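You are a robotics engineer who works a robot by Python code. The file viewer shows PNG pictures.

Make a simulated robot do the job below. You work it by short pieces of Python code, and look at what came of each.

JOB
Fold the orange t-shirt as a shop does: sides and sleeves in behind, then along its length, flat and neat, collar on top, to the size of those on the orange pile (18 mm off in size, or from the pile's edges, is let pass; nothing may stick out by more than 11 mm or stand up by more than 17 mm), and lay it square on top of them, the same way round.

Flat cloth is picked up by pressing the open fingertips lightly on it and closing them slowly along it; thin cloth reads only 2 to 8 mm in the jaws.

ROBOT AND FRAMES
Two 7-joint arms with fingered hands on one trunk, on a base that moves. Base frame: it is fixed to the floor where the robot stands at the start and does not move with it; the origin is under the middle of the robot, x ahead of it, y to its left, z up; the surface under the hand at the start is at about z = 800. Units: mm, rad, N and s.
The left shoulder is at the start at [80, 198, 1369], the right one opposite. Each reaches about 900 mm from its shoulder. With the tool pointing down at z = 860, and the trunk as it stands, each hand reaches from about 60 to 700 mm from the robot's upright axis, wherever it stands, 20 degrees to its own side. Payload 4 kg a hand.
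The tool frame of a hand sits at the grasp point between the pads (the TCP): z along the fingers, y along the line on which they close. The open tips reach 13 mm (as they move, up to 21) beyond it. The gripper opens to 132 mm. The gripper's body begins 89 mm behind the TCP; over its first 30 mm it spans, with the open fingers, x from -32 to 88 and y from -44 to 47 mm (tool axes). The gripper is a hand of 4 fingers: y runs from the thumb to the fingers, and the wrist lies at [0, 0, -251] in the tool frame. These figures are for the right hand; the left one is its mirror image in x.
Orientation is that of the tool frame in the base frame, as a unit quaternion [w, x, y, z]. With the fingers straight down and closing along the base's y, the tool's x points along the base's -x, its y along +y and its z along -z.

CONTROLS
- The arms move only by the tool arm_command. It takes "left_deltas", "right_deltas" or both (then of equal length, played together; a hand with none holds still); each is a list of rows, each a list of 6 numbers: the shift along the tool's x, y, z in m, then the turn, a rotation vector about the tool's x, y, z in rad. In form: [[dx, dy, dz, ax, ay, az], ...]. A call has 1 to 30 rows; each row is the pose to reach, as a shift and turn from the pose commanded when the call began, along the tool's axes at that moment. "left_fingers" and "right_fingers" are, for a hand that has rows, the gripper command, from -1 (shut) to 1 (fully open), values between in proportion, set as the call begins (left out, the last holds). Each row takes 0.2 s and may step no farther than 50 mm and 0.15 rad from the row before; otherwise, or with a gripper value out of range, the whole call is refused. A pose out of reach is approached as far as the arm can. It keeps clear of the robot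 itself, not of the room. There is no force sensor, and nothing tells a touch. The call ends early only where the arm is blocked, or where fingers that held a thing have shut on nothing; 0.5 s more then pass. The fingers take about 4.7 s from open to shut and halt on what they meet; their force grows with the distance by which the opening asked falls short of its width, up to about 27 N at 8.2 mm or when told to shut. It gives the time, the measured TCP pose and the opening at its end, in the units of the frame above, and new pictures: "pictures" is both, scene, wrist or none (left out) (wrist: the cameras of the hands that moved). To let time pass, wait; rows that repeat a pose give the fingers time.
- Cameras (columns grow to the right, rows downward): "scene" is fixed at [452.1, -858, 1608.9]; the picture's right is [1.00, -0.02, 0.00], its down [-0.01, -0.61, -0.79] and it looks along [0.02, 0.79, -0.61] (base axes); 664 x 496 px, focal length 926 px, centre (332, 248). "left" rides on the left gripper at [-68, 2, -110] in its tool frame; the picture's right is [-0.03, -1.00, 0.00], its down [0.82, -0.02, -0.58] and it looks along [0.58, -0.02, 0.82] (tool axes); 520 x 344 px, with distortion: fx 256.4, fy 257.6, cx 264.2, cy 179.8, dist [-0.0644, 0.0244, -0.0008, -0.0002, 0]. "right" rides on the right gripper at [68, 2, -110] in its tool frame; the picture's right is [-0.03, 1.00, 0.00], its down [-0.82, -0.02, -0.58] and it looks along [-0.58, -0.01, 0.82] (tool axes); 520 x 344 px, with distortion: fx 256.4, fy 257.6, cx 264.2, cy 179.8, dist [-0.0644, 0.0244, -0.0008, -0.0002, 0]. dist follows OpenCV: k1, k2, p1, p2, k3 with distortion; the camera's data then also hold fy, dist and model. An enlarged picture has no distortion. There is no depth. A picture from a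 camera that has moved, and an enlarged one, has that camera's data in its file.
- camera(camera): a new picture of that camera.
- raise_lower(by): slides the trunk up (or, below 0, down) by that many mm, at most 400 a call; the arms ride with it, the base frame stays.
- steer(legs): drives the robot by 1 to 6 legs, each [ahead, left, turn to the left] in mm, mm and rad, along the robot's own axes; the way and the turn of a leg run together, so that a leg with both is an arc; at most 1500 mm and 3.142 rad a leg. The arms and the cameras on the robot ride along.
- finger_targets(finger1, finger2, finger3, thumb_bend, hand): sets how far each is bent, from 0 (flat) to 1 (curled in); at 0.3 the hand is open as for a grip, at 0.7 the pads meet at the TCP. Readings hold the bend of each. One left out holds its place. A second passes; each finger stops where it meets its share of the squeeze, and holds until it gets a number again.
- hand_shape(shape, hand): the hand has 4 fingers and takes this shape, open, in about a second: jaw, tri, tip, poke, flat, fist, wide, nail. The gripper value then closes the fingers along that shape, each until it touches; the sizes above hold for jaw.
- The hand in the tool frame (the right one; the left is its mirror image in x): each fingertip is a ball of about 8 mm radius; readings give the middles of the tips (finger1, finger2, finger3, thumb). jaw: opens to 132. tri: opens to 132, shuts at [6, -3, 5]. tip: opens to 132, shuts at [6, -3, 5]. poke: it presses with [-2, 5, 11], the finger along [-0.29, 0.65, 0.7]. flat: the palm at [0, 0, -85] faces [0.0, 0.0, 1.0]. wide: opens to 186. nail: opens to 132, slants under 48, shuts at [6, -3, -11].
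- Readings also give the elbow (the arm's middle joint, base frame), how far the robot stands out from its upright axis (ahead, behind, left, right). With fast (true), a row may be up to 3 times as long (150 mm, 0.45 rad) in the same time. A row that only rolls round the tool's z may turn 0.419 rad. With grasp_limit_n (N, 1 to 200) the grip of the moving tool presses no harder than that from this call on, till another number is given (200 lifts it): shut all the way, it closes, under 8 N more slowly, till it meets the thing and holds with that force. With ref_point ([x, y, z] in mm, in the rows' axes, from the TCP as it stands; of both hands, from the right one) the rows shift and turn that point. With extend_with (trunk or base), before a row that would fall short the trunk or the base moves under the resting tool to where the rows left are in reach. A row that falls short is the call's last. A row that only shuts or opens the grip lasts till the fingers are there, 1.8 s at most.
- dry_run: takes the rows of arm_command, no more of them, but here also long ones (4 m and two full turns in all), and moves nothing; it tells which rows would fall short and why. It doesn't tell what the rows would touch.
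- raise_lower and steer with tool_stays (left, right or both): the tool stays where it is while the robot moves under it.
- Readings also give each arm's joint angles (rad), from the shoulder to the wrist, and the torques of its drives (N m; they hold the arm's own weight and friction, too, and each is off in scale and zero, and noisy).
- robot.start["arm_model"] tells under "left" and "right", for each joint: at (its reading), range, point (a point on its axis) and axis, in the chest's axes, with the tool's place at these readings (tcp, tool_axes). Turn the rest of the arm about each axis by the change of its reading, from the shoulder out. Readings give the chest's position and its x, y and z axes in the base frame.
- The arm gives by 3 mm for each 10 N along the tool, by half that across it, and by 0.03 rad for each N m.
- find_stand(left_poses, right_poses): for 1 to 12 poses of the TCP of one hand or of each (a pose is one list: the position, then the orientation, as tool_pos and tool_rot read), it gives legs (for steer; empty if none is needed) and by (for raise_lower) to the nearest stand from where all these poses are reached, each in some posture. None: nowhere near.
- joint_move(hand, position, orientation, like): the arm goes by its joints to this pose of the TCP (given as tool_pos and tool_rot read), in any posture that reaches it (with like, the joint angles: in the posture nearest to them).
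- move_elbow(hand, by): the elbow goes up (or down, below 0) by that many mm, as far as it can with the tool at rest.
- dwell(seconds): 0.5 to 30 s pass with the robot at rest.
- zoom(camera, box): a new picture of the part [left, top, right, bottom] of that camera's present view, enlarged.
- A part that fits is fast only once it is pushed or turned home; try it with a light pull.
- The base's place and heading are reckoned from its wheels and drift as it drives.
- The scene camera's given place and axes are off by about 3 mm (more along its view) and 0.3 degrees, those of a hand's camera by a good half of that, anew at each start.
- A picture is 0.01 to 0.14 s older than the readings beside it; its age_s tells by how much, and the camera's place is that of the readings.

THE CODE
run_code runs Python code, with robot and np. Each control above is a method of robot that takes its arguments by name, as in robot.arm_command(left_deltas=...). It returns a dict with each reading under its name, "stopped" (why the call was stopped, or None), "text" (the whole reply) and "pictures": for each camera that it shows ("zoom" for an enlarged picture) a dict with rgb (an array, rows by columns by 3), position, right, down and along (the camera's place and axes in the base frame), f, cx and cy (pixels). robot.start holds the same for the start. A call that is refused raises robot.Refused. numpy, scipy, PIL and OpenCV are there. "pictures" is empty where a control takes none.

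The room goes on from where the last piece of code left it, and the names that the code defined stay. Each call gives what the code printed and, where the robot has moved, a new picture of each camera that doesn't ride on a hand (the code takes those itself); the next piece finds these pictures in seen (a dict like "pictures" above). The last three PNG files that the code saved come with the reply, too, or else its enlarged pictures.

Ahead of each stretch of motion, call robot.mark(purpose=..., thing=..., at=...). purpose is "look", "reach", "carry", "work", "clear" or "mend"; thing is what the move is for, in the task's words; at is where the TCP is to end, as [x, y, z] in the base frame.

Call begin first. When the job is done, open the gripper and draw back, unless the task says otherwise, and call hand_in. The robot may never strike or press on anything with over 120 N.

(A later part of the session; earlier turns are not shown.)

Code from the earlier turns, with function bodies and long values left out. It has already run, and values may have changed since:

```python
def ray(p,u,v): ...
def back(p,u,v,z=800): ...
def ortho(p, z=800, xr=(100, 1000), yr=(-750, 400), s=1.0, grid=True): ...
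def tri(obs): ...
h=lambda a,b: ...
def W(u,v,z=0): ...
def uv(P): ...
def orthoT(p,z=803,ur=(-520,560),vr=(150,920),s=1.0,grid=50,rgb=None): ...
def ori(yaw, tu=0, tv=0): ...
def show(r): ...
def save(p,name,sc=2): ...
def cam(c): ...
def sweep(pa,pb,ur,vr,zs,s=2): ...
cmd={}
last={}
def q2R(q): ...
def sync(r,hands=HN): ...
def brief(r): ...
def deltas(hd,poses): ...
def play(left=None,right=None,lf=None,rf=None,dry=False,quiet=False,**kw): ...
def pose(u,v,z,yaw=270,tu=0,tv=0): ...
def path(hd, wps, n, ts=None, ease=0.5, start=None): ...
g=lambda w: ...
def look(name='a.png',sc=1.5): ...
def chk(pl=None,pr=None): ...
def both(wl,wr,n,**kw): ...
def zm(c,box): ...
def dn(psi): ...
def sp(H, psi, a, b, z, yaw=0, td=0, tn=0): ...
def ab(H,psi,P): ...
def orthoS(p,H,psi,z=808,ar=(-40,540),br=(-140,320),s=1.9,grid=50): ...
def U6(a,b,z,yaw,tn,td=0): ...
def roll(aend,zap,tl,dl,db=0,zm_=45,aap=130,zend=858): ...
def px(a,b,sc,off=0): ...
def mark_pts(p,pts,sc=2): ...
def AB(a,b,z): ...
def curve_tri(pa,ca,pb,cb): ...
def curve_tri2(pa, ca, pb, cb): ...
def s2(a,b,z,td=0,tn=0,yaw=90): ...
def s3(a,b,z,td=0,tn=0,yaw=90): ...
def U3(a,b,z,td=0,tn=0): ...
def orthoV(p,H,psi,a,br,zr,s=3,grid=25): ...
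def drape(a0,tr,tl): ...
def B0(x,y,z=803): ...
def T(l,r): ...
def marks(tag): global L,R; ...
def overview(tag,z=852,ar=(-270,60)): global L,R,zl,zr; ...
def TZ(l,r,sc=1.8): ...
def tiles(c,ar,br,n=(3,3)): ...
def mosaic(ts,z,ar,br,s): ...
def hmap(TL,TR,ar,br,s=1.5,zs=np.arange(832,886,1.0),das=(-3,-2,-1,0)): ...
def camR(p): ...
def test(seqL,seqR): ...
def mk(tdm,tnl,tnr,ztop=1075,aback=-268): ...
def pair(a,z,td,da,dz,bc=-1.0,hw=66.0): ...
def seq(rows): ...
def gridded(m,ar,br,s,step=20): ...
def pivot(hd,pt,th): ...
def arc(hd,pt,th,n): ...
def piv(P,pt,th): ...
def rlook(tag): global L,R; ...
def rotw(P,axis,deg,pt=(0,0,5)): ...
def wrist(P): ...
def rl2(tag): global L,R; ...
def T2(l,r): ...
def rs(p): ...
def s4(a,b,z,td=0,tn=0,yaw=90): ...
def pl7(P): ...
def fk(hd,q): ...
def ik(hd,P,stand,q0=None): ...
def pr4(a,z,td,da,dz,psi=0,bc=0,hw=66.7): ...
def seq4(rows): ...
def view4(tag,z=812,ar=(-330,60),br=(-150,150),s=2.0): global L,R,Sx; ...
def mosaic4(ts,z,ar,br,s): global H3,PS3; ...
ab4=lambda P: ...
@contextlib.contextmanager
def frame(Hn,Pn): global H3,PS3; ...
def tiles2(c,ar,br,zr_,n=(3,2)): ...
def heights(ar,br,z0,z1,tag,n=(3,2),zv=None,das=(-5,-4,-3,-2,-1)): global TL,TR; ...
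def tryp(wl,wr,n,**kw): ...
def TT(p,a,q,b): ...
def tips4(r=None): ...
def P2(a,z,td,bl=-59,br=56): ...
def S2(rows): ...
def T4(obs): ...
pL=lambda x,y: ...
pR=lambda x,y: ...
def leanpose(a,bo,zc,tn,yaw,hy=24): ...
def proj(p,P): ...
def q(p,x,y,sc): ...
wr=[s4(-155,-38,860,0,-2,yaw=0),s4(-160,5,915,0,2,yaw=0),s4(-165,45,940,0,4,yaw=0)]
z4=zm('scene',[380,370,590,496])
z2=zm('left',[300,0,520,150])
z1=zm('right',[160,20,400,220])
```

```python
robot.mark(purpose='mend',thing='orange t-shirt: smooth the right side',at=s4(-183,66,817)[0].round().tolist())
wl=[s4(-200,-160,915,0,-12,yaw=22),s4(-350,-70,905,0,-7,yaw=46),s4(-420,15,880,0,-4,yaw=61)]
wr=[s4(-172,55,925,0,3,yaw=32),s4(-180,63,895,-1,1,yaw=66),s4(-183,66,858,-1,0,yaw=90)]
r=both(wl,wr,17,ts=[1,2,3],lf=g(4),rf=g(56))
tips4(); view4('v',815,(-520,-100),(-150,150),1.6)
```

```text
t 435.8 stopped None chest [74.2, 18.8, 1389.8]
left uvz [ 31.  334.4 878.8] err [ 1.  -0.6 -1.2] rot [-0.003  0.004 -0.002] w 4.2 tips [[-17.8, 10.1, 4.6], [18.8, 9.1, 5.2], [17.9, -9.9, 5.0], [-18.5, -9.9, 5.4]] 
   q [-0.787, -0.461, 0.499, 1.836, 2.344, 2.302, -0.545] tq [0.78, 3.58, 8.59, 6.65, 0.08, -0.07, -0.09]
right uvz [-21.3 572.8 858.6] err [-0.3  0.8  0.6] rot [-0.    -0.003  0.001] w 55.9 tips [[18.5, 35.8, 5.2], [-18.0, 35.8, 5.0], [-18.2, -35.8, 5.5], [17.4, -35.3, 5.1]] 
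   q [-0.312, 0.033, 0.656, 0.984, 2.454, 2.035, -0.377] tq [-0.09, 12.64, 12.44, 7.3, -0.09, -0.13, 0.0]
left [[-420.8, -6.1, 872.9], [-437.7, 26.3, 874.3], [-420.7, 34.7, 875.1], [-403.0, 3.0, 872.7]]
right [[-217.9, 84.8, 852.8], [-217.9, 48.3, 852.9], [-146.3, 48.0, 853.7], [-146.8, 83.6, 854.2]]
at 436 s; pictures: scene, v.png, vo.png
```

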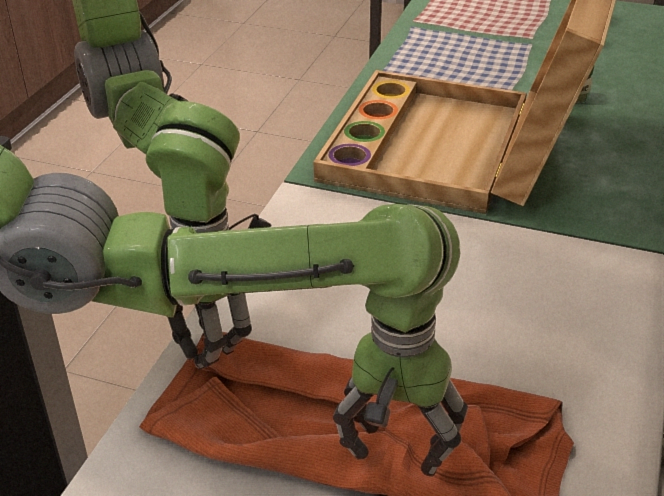

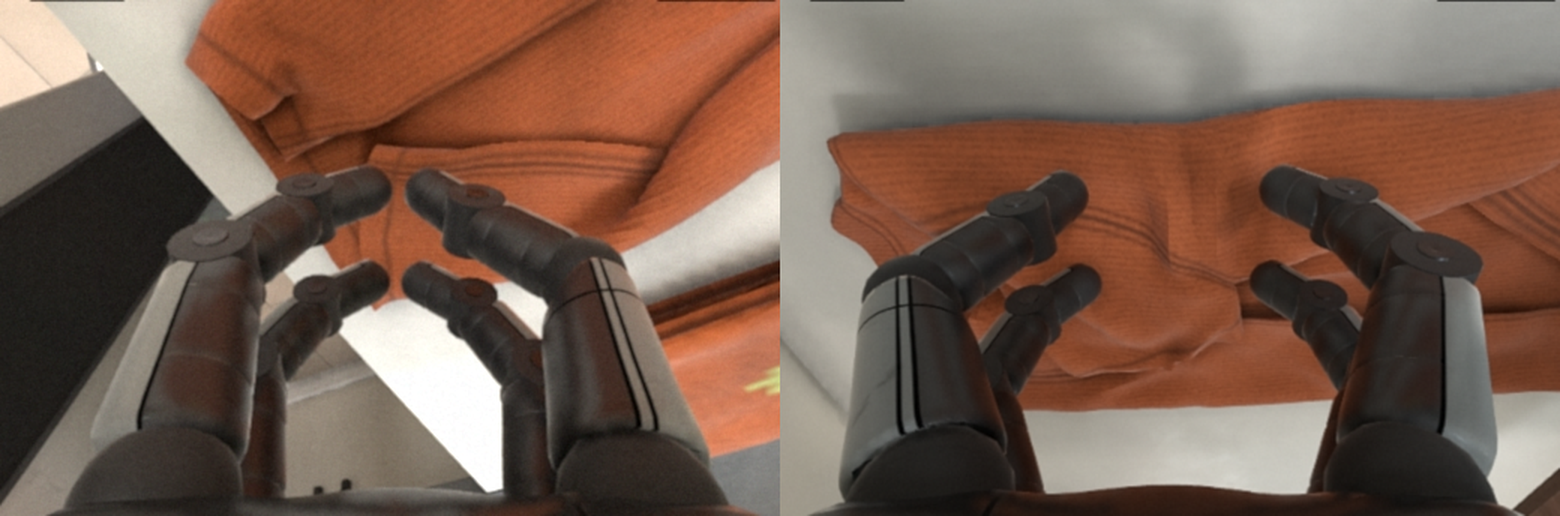

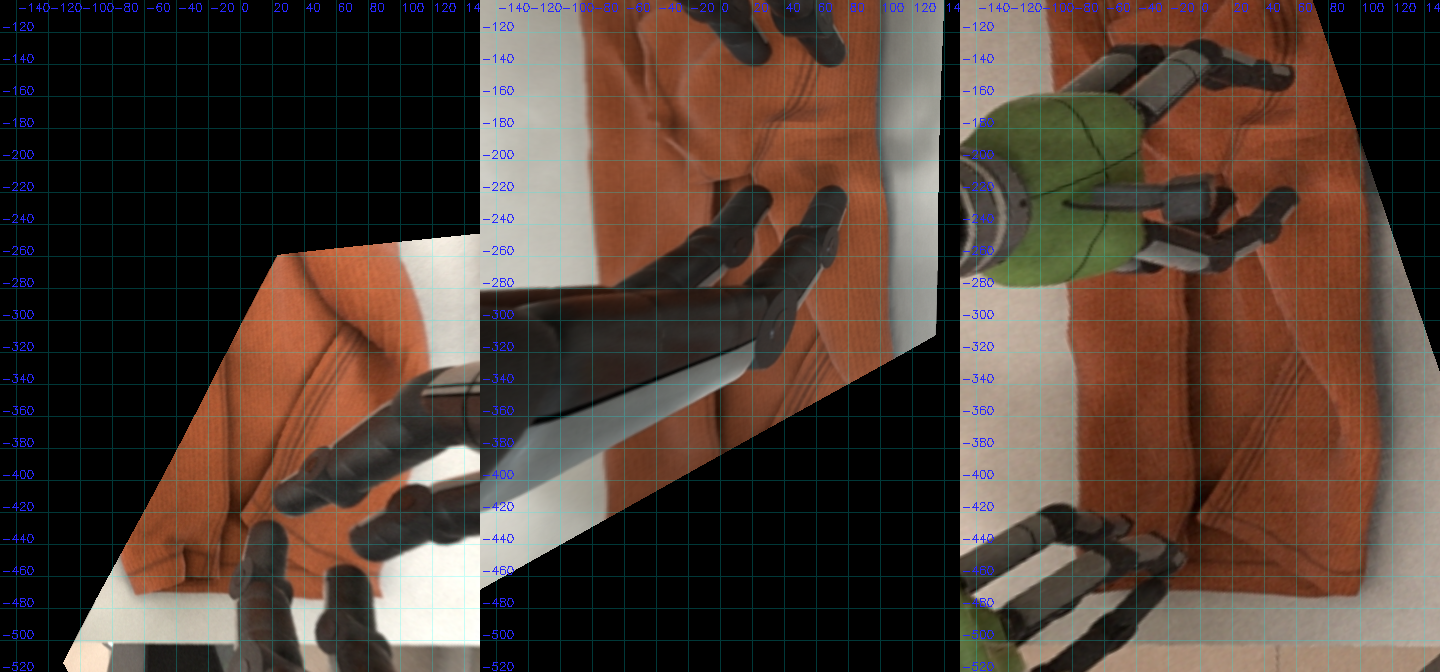

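```python
r=both(None,[s4(-183,64,826,-1,0),s4(-183,64,816.8,-1,0)],5)
tips4(); print(last['right_bend'])
r=robot.finger_targets(finger3=0.41,thumb_bend=0.41,hand='right'); last.update(r); print(r['right_bend']); brief(r)
tips4(); L,R=look('a.png',1.6)
z4=zm('scene',[330,360,590,496]); save(z4,'z4.png',1.8)
```

```text
t 437.2 stopped None chest [73.7, 19.1, 1389.9]
left uvz [ 31.1 334.  878.9] err [ 1.1 -1.  -1.1] rot [-0.005  0.003 -0.002] w 4.2 tips [[-17.8, 10.1, 4.6], [18.8, 9.1, 5.2], [17.9, -9.9, 5.0], [-18.5, -9.9, 5.4]] 
   q [-0.787, -0.461, 0.499, 1.836, 2.344, 2.302, -0.543] tq [0.63, 4.42, 8.3, 6.26, 0.08, -0.05, -0.04]
right uvz [-19.2 572.9 819.1] err [-0.2  0.9  2.3] rot [-0.    -0.003  0.001] w 55.9 tips [[18.5, 35.8, 5.2], [-18.0, 35.8, 5.0], [-18.2, -35.8, 5.5], [17.4, -35.3, 5.1]] 
   q [-0.316, 0.091, 0.541, 0.934, 2.534, 1.88, -0.293] tq [0.21, 11.25, 10.96, 6.48, -0.05, -0.29, 0.03]
left [[-421.1, -6.2, 872.9], [-438.1, 26.2, 874.4], [-421.0, 34.6, 875.3], [-403.3, 2.9, 872.8]]
right [[-217.8, 82.8, 813.3], [-217.8, 46.3, 813.4], [-146.2, 46.0, 814.2], [-146.7, 81.6, 814.7]]
[0.53, 0.53, 0.53, 0.53]
[0.53, 0.53, 0.43, 0.42]
t 438.3 stopped None chest [73.8, 19.1, 1389.8]
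left uvz [ 31.1 334.2 878.8] err [ 1.1 -0.8 -1.2] rot [-0.005  0.003 -0.002] w 4.2 tips [[-17.8, 10.1, 4.6], [18.8, 9.1, 5.2], [17.9, -9.9, 5.0], [-18.5, -9.9, 5.4]] 
   q [-0.787, -0.461, 0.499, 1.836, 2.344, 2.302, -0.545] tq [0.6, 3.98, 8.6, 6.57, 0.02, 0.02, -0.04]
right uvz [-19.3 573.  818.9] err [-0.3  1.   2.1] rot [-0.    -0.003  0.001] w 77.7 tips [[18.5, 35.8, 5.2], [-18.0, 35.8, 5.0], [-18.1, -52.5, 6.4], [17.8, -57.6, 6.0]] 
   q [-0.316, 0.093, 0.541, 0.934, 2.534, 1.88, -0.293] tq [-0.15, 11.51, 11.17, 6.52, -0.13, -0.33, -0.01]
left [[-420.9, -6.2, 872.8], [-437.9, 26.2, 874.3], [-420.8, 34.7, 875.2], [-403.1, 3.0, 872.7]]
right [[-217.7, 82.8, 813.1], [-217.8, 46.3, 813.2], [-129.5, 46.2, 813.4], [-124.3, 82.1, 814.0]]
at 438 s; pictures: scene, a.png, z4.png
```

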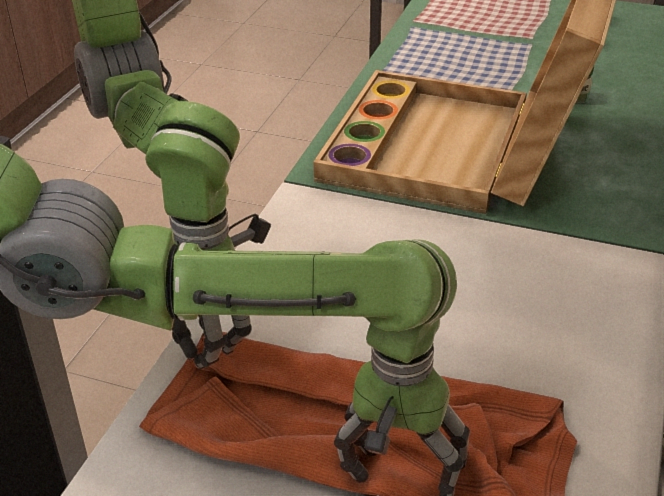

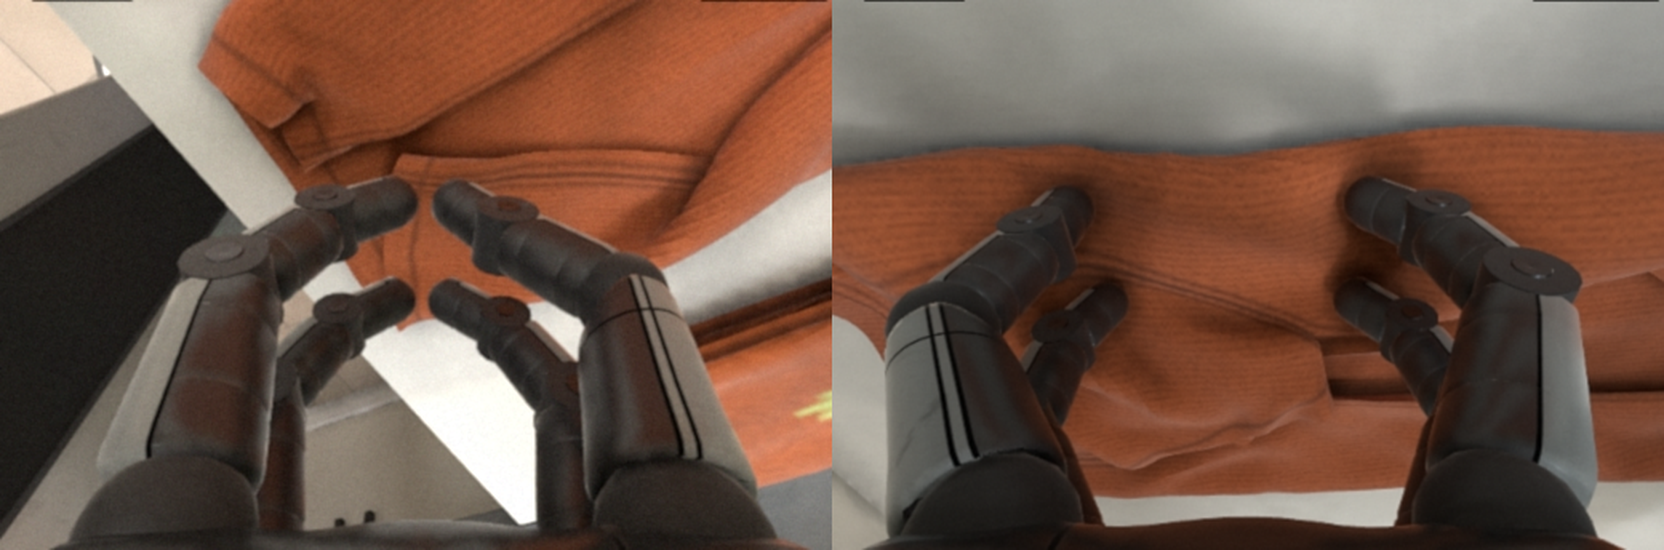

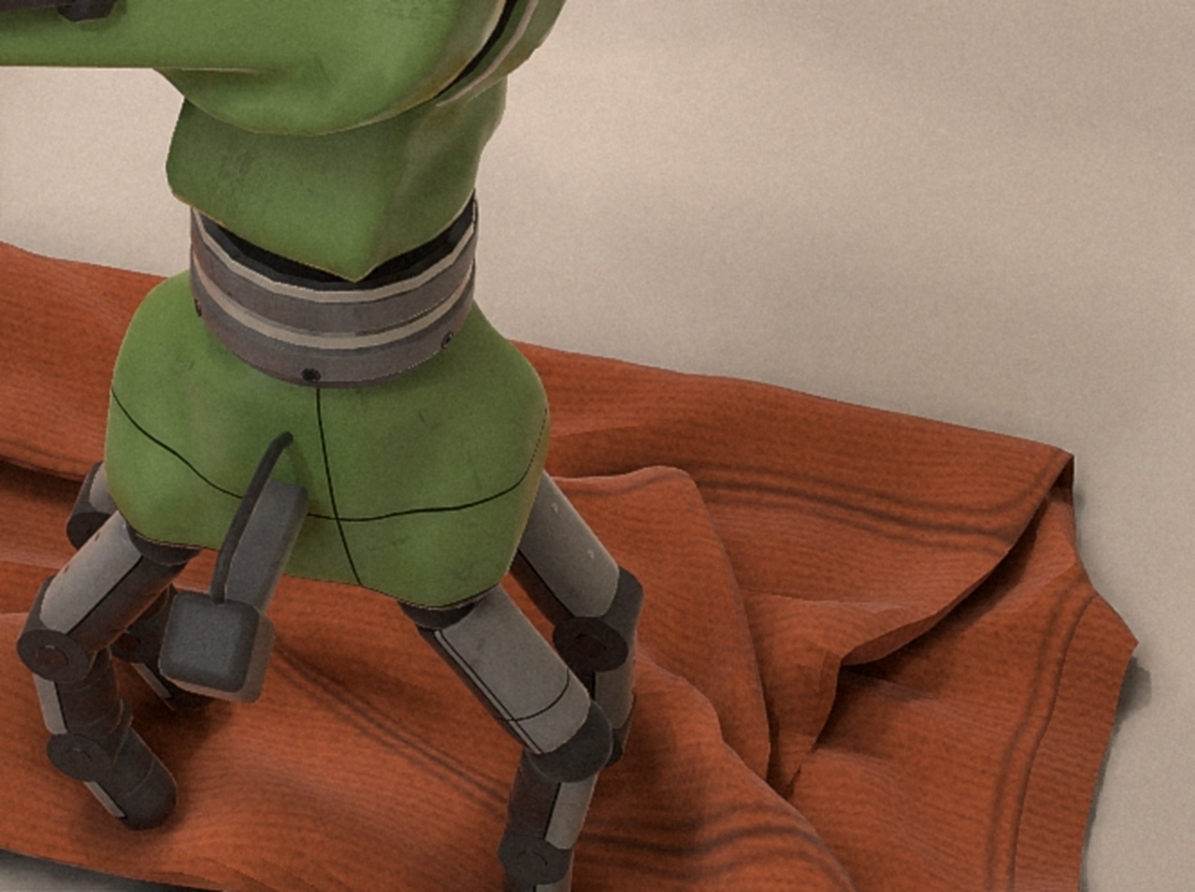

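```python
robot.mark(purpose='mend',thing='orange t-shirt: pull the pleat out of the right flap',at=s4(-456,21,817)[0].round().tolist())
r=both([s4(-420,35,832,0,-1,yaw=61),s4(-420,36,818.0,0,0,yaw=61)],None,6)
tips4()
```

```text
t 439.9 stopped None chest [73.7, 19.1, 1389.9]
left uvz [  9.8 334.4 818.2] err [ 0.8 -0.6  0.2] rot [-0.006  0.005 -0.002] w 4.3 tips [[-17.8, 10.1, 4.6], [18.8, 9.1, 5.2], [17.9, -9.9, 5.0], [-18.5, -9.9, 5.4]] 
   q [-0.878, -0.316, 0.361, 1.66, 2.41, 2.11, -0.346] tq [0.81, 4.37, 8.03, 6.16, 0.04, -0.18, -0.01]
right uvz [-19.3 572.9 818.9] err [-0.3  0.9  2.1] rot [-0.    -0.003  0.001] w 77.8 tips [[18.5, 35.8, 5.2], [-18.0, 35.8, 5.0], [-17.7, -55.0, 5.3], [18.1, -56.9, 5.5]] 
   q [-0.316, 0.093, 0.539, 0.934, 2.534, 1.878, -0.293] tq [0.13, 12.17, 10.74, 6.16, -0.05, -0.3, 0.01]
left [[-420.7, 14.7, 813.7], [-437.6, 47.2, 812.8], [-420.6, 55.7, 813.1], [-402.9, 23.9, 813.0]]
right [[-217.8, 82.9, 813.1], [-217.9, 46.4, 813.2], [-127.1, 46.6, 814.5], [-125.1, 82.4, 814.5]]
at 440 s; pictures: scene
```

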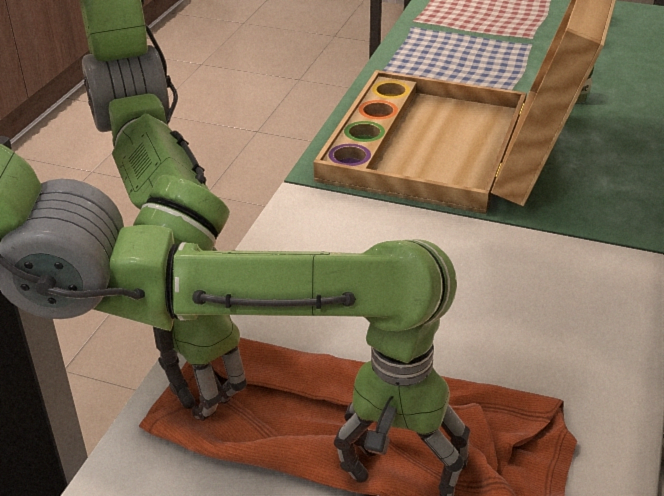

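```python
r=both([s4(-437,27,817.4,0,0,yaw=75),s4(-455,22,817.4,0,0,yaw=89)],None,8)
tips4(); view4('v',812,(-520,-100),(-150,150),1.6)
z3=zm('scene',[120,320,420,496]); save(z3,'z3.png',1.8)
```

```text
t 442.0 stopped None chest [73.8, 19.1, 1389.9]
left uvz [ 23.4 301.3 818.1] err [0.4 1.3 0.7] rot [-0.013  0.001 -0.002] w 3.8 tips [[-17.8, 10.1, 4.6], [18.8, 9.1, 5.2], [17.8, -10.7, 6.1], [-18.5, -9.9, 5.4]] 
   q [-0.946, -0.394, 0.321, 1.777, 2.414, 2.1, 0.215] tq [0.66, 0.66, 5.0, 4.49, 0.54, 0.59, -0.02]
right uvz [-19.3 572.9 818.8] err [-0.3  0.9  2. ] rot [-0.    -0.003  0.001] w 77.8 tips [[18.5, 35.8, 5.2], [-18.0, 35.8, 5.0], [-17.7, -55.0, 5.3], [18.1, -56.9, 5.5]] 
   q [-0.316, 0.093, 0.539, 0.934, 2.534, 1.88, -0.293] tq [-0.02, 12.08, 10.96, 6.56, -0.2, -0.37, 0.02]
left [[-463.4, 3.7, 813.4], [-463.1, 40.3, 812.8], [-443.3, 39.6, 812.1], [-443.4, 3.3, 812.8]]
right [[-217.8, 82.9, 813.0], [-217.9, 46.4, 813.1], [-127.1, 46.6, 814.4], [-125.1, 82.4, 814.4]]
at 442 s; pictures: scene, v.png, vo.png, z3.png
```

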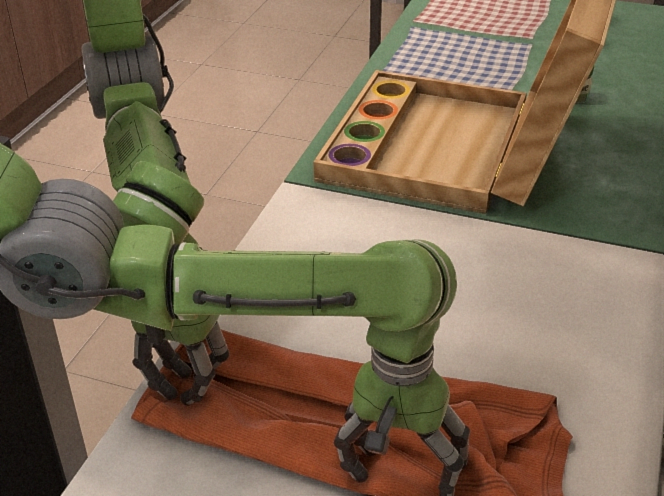

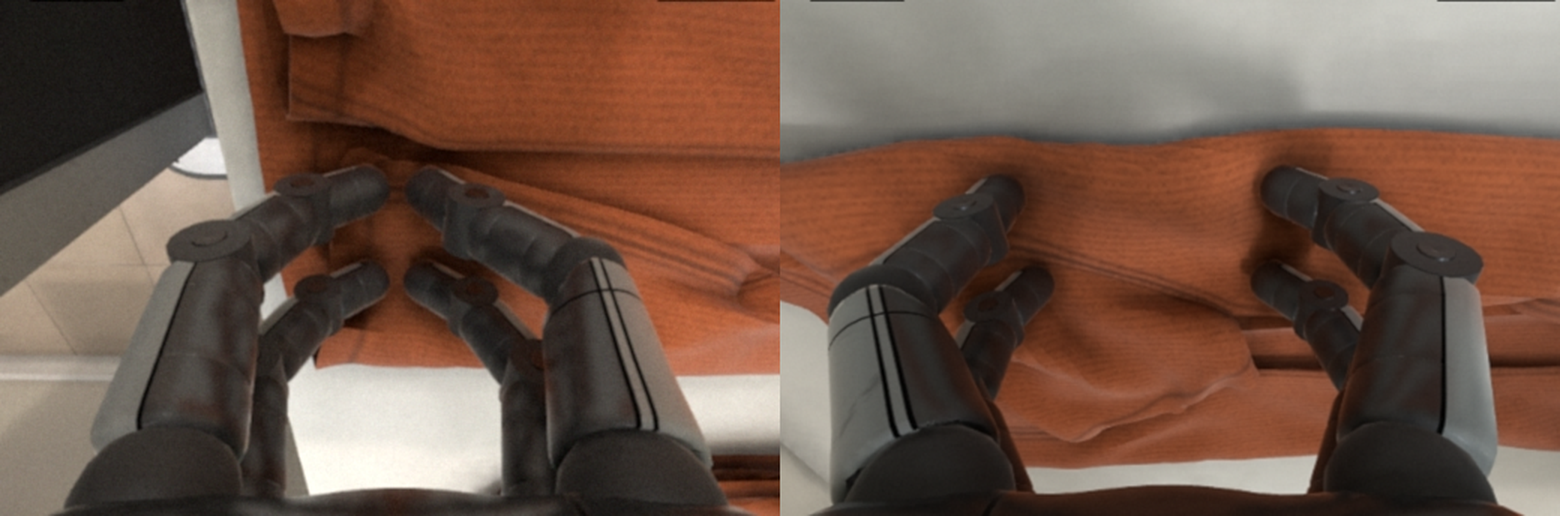

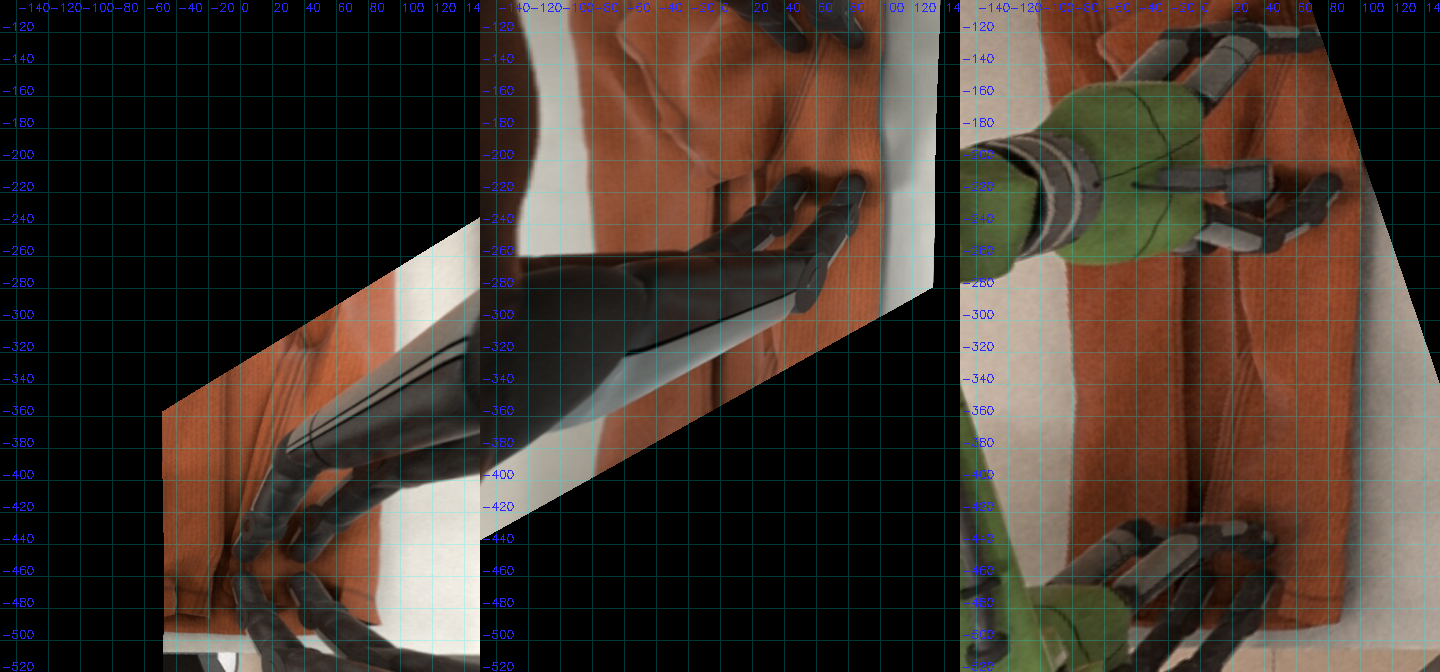

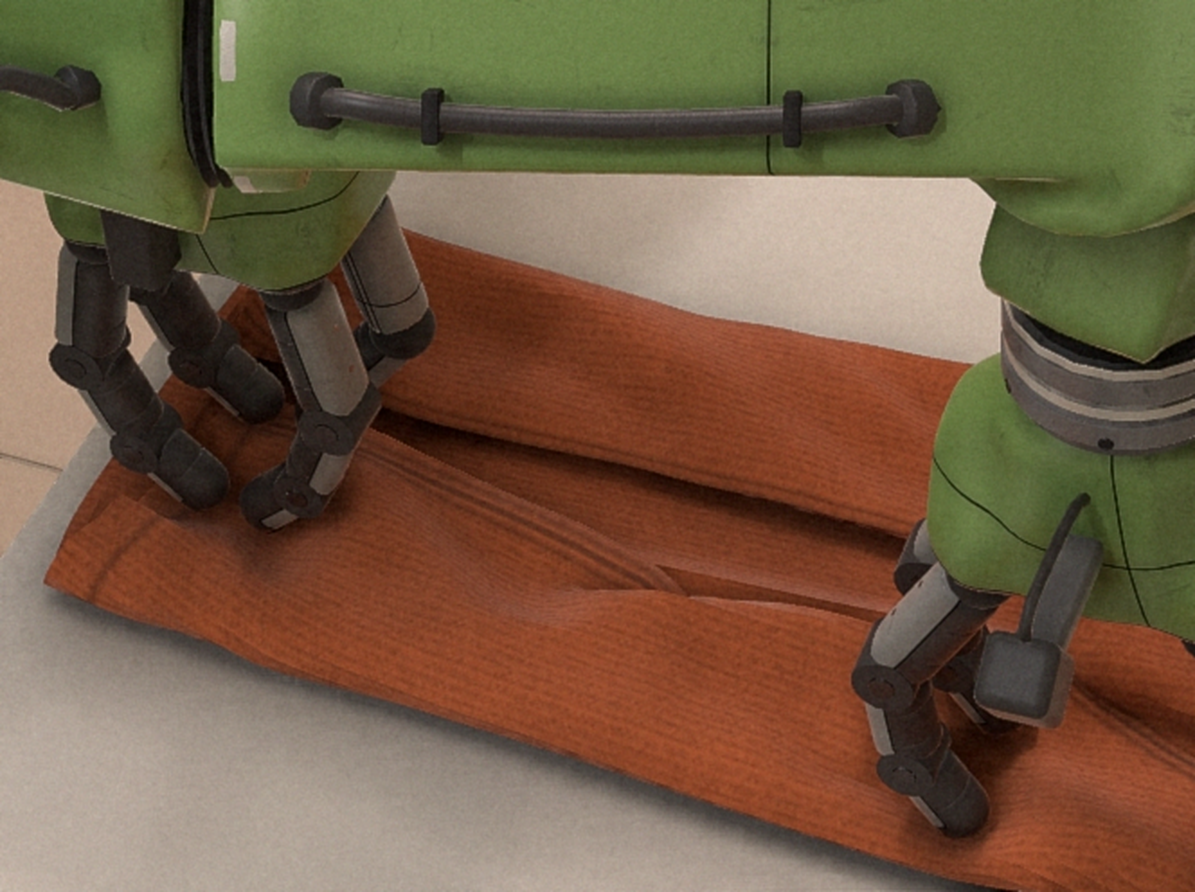

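```python
r=both([s4(-458,22,818.1,0,0,yaw=89),s4(-475,21,818.1,0,0,yaw=91)],None,6)
tips4(); view4('v',812,(-520,-100),(-150,150),1.6)
z3=zm('scene',[120,320,420,496]); save(z3,'z3.png',1.8)
```

```text
t 443.7 stopped None chest [73.8, 19.1, 1389.8]
left uvz [ 24.9 281.2 818.2] err [0.9 1.2 0.1] rot [-0.012  0.004 -0.005] w 4.1 tips [[-18.1, 9.2, 6.7], [18.8, 9.1, 5.2], [18.4, -10.0, 5.2], [-18.5, -9.9, 5.4]] 
   q [-1.009, -0.428, 0.316, 1.813, 2.414, 2.096, 0.311] tq [-0.25, 2.08, 5.89, 5.13, 0.47, 0.61, 0.04]
right uvz [-19.2 572.8 818.8] err [-0.2  0.8  2. ] rot [-0.    -0.003  0.001] w 78.0 tips [[18.5, 35.8, 5.2], [-18.0, 35.8, 5.0], [-17.7, -55.0, 5.3], [18.1, -56.9, 5.5]] 
   q [-0.316, 0.093, 0.541, 0.934, 2.534, 1.88, -0.295] tq [0.24, 11.87, 11.14, 6.55, -0.3, -0.36, 0.01]
left [[-483.2, 2.1, 811.5], [-482.6, 39.0, 812.8], [-463.6, 38.4, 813.1], [-464.1, 1.5, 813.0]]
right [[-217.9, 82.8, 813.0], [-217.9, 46.3, 813.1], [-127.1, 46.5, 814.4], [-125.2, 82.3, 814.4]]
at 444 s; pictures: scene, v.png, vo.png, z3.png
```

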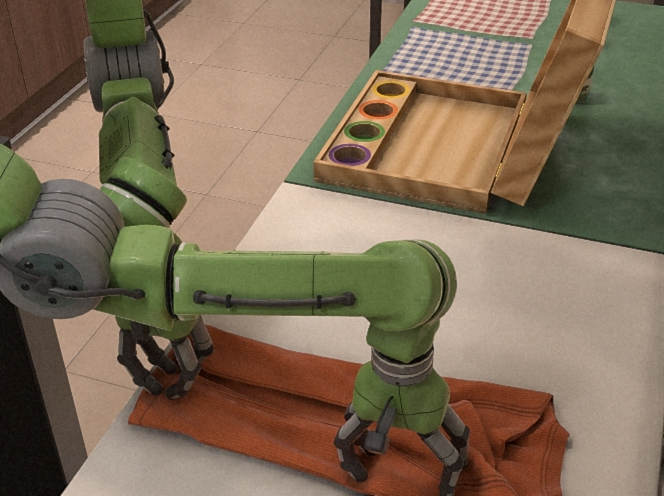

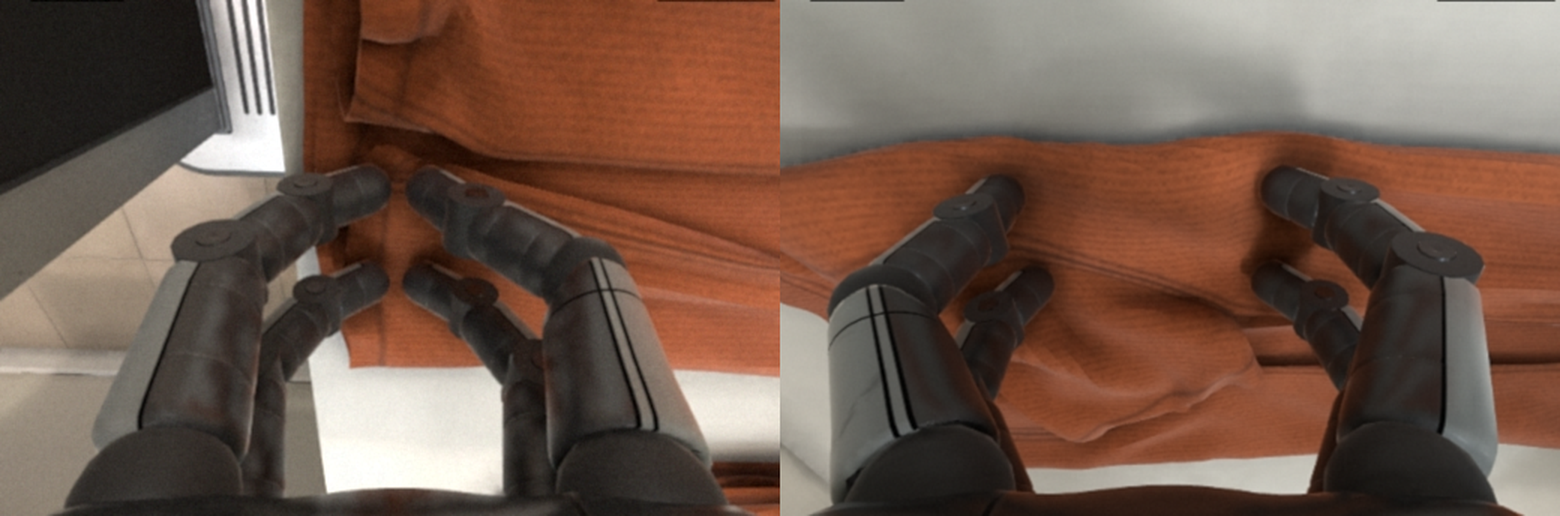

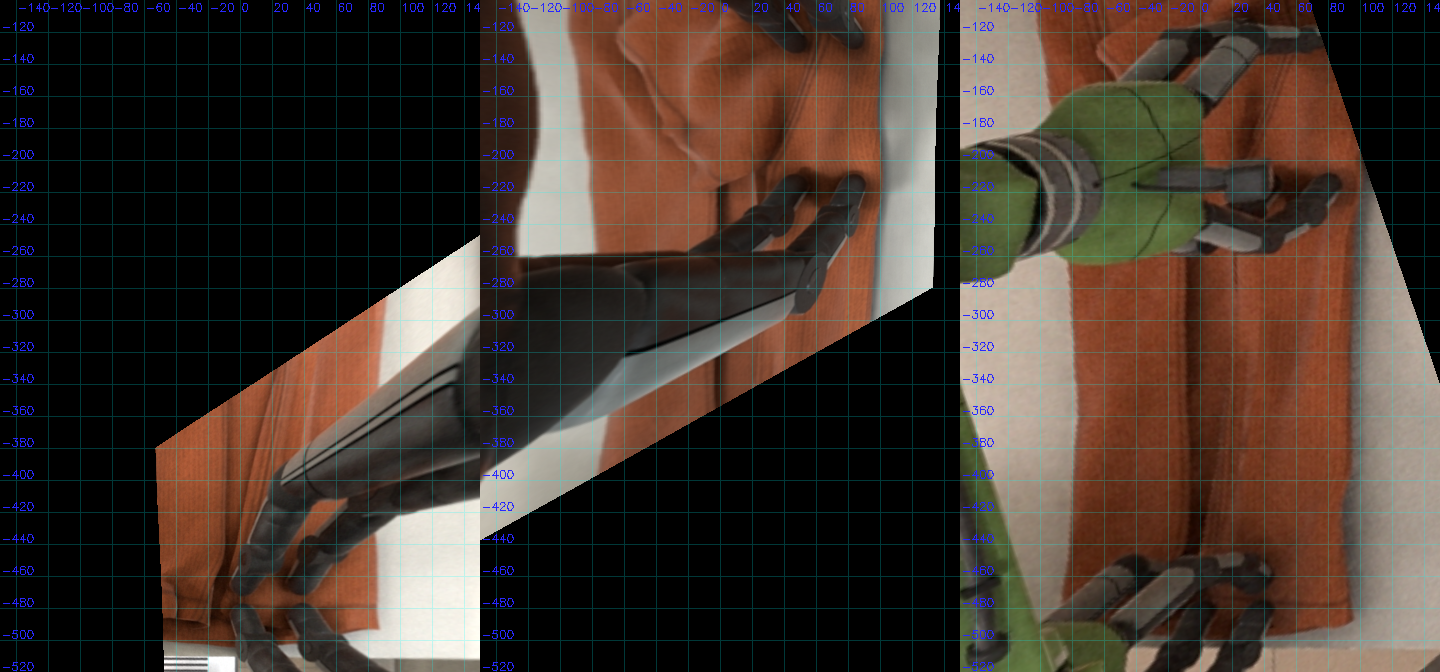

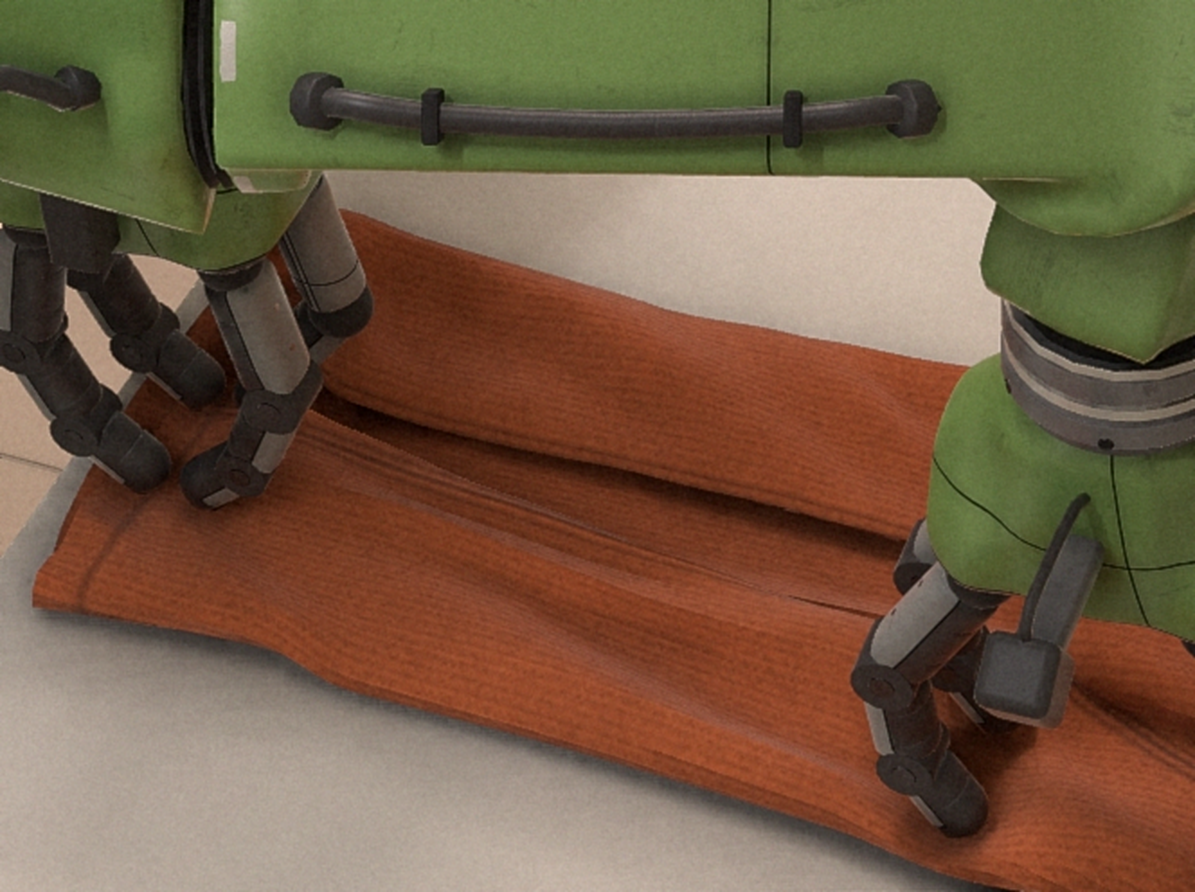

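```python
robot.mark(purpose='clear',thing='orange t-shirt',at=s4(-440,-40,900)[0].round().tolist())
r=both([s4(-457,22,818.3,0,0,yaw=90)],None,4)
wl=[s4(-455,20,845,0,0,yaw=90),s4(-440,-40,905,0,-3,yaw=90)]
wr=[s4(-183,64,845,-1,0),s4(-140,60,925,-1,2)]
r=both(wl,wr,9,ts=[1,2.5])
tips4(); view4('v',812,(-520,20),(-150,150),1.5)
z3=zm('scene',[120,300,600,496]); save(z3,'z3.png',2)
```

```text
t 445.1 stopped None chest [73.5, 19.3, 1389.8]
left uvz [ 24.8 297.  818.1] err [ 1.8 -1.  -0.2] rot [-0.006  0.008 -0.002] w 4.3 tips [[-18.1, 10.9, 6.5], [18.8, 9.1, 5.2], [17.7, -8.6, 5.1], [-17.9, -9.2, 5.4]] 
   q [-0.953, -0.4, 0.325, 1.778, 2.409, 2.112, 0.232] tq [0.88, 3.32, 7.38, 5.77, -0.22, -0.15, -0.08]
right uvz [-19.2 572.9 818.9] err [-0.2  0.9  2.1] rot [-0.    -0.003  0.001] w 78.0 tips [[18.5, 35.8, 5.2], [-18.0, 35.8, 5.0], [-17.7, -55.0, 5.3], [18.1, -56.9, 5.5]] 
   q [-0.316, 0.093, 0.539, 0.932, 2.534, 1.878, -0.293] tq [0.11, 12.26, 10.9, 6.17, -0.07, -0.34, 0.01]
t 447.5 stopped None chest [74.4, 19.1, 1389.8]
left uvz [ 85.4 313.9 904.4] err [ 0.4 -1.1 -0.6] rot [-0.003  0.008 -0.001] w 4.9 tips [[-18.6, 9.1, 6.0], [18.8, 9.1, 5.2], [18.3, -10.3, 4.8], [-17.7, -9.8, 4.7]] 
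   q [-0.7, -0.637, 0.559, 2.002, 2.246, 2.423, -0.211] tq [0.74, 2.16, 7.76, 6.29, 0.06, -0.03, -0.01]
right uvz [-14.7 615.3 925.3] err [0.3 0.3 0.3] rot [ 0.001 -0.005 -0.001] w 77.8 tips [[18.5, 35.8, 5.2], [-18.0, 35.8, 5.0], [-18.3, -56.5, 6.0], [18.1, -56.9, 5.5]] 
   q [-0.283, 0.173, 0.721, 0.892, 2.391, 2.199, -0.496] tq [-0.2, 14.19, 13.43, 7.72, -0.14, -0.01, -0.04]
left [[-450.1, -58.7, 897.6], [-450.2, -21.4, 900.0], [-430.8, -21.9, 900.4], [-431.3, -57.9, 899.0]]
right [[-175.4, 78.0, 919.0], [-175.4, 41.5, 920.3], [-83.1, 41.3, 920.8], [-82.7, 77.7, 920.2]]
at 447 s; pictures: scene, v.png, vo.png, z3.png
```

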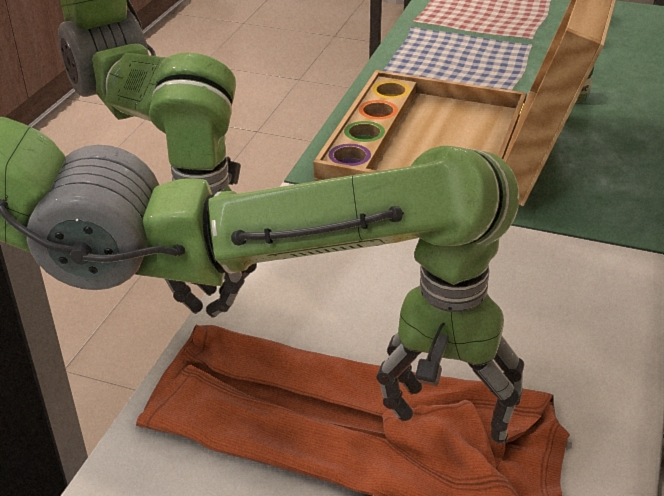

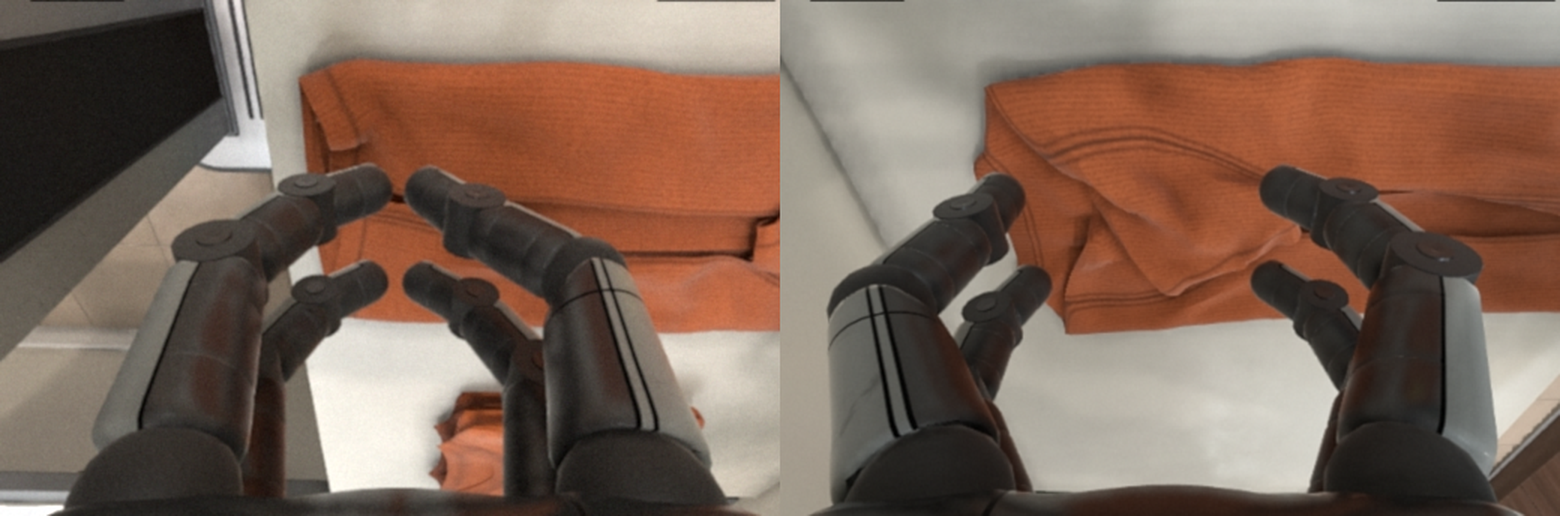

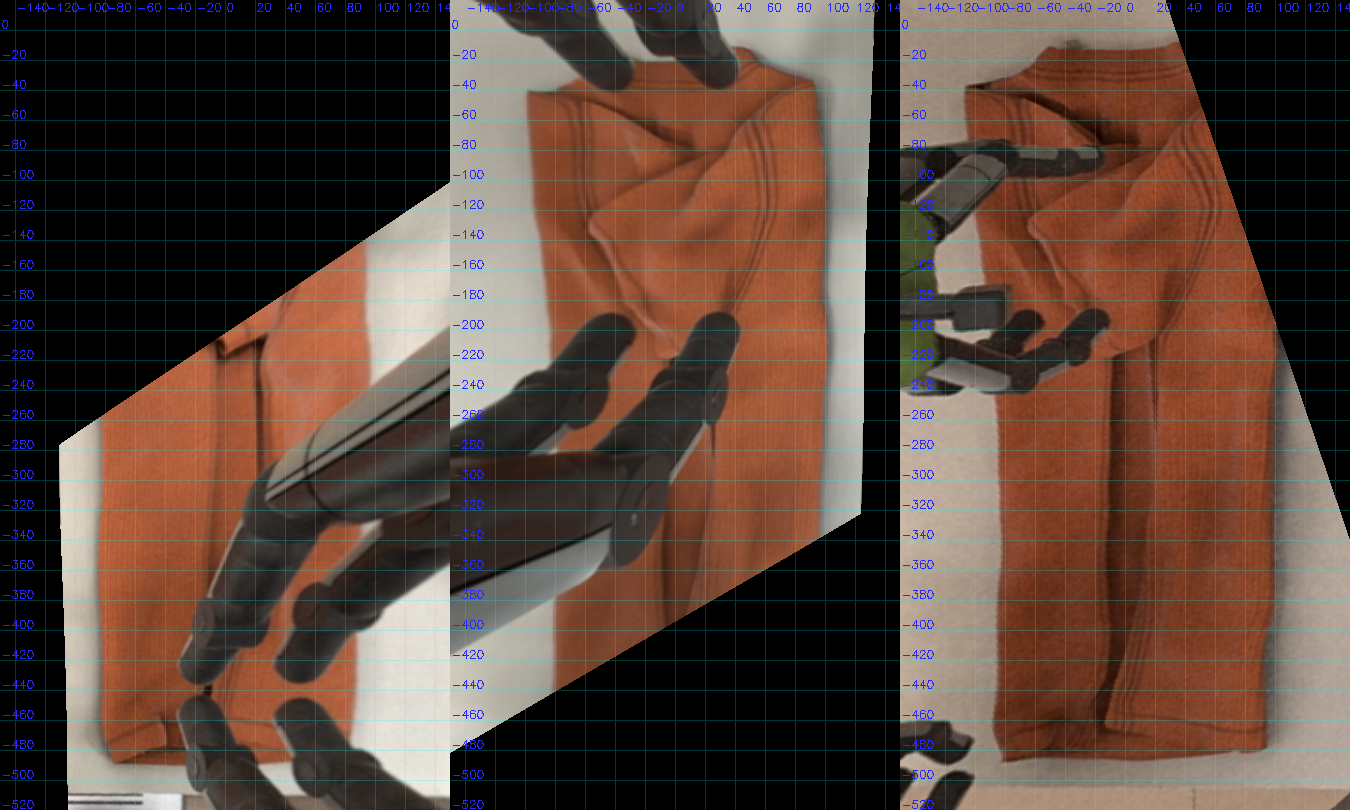

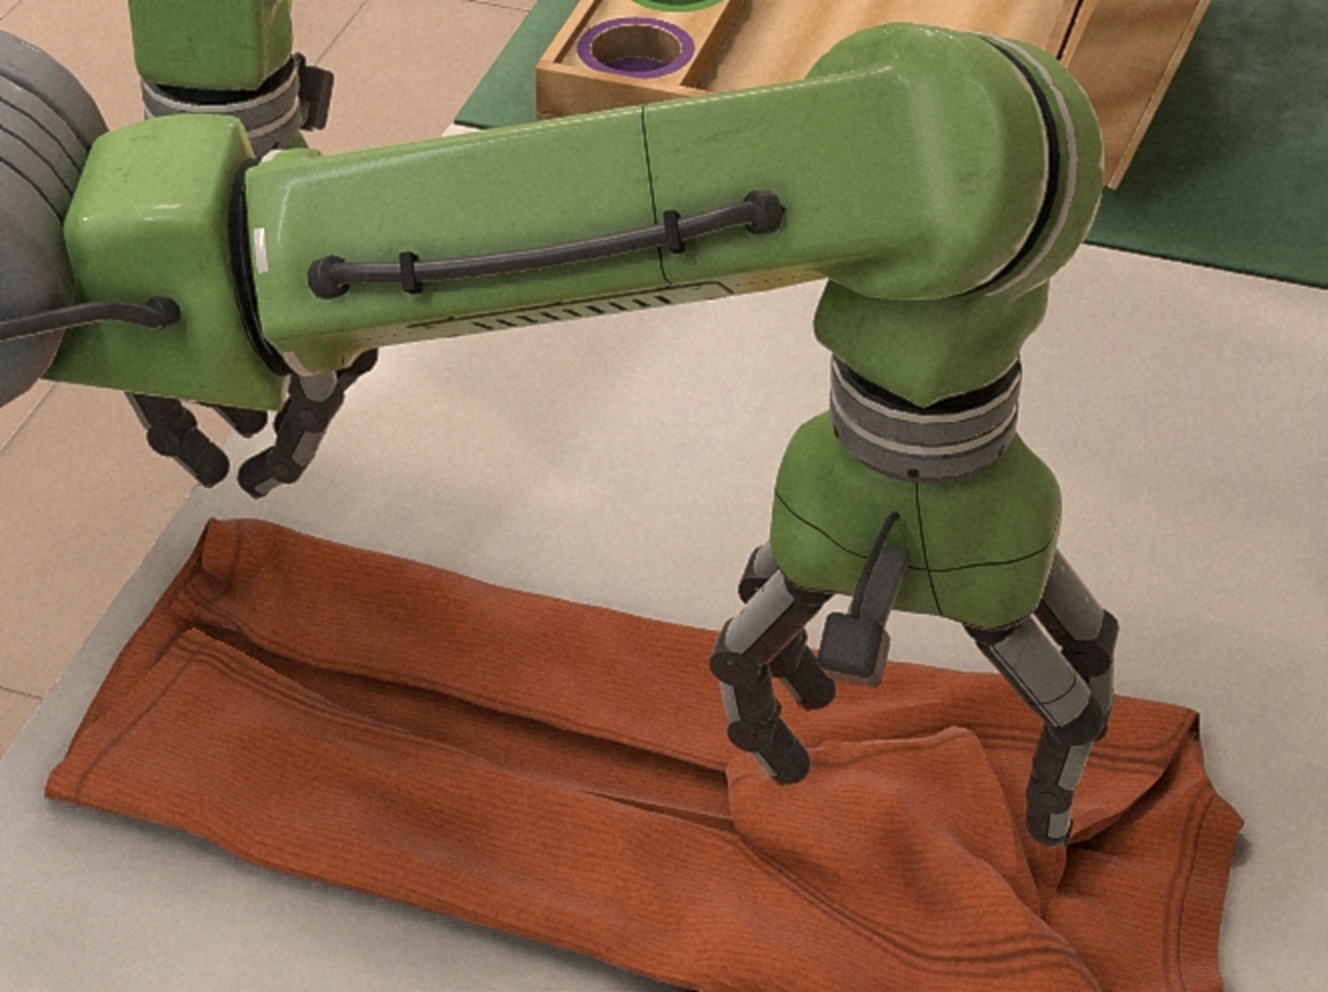

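```python
z1=zm('right',[120,30,380,230]); save(z1,'z1.png',2.2)
z4=zm('scene',[370,375,590,496]); save(z4,'z4.png',1.8)
z2=zm('left',[185,20,335,170]); save(z2,'z2.png',1.6)
```

```text
at 447 s; pictures: z1.png, z4.png, z2.png
```

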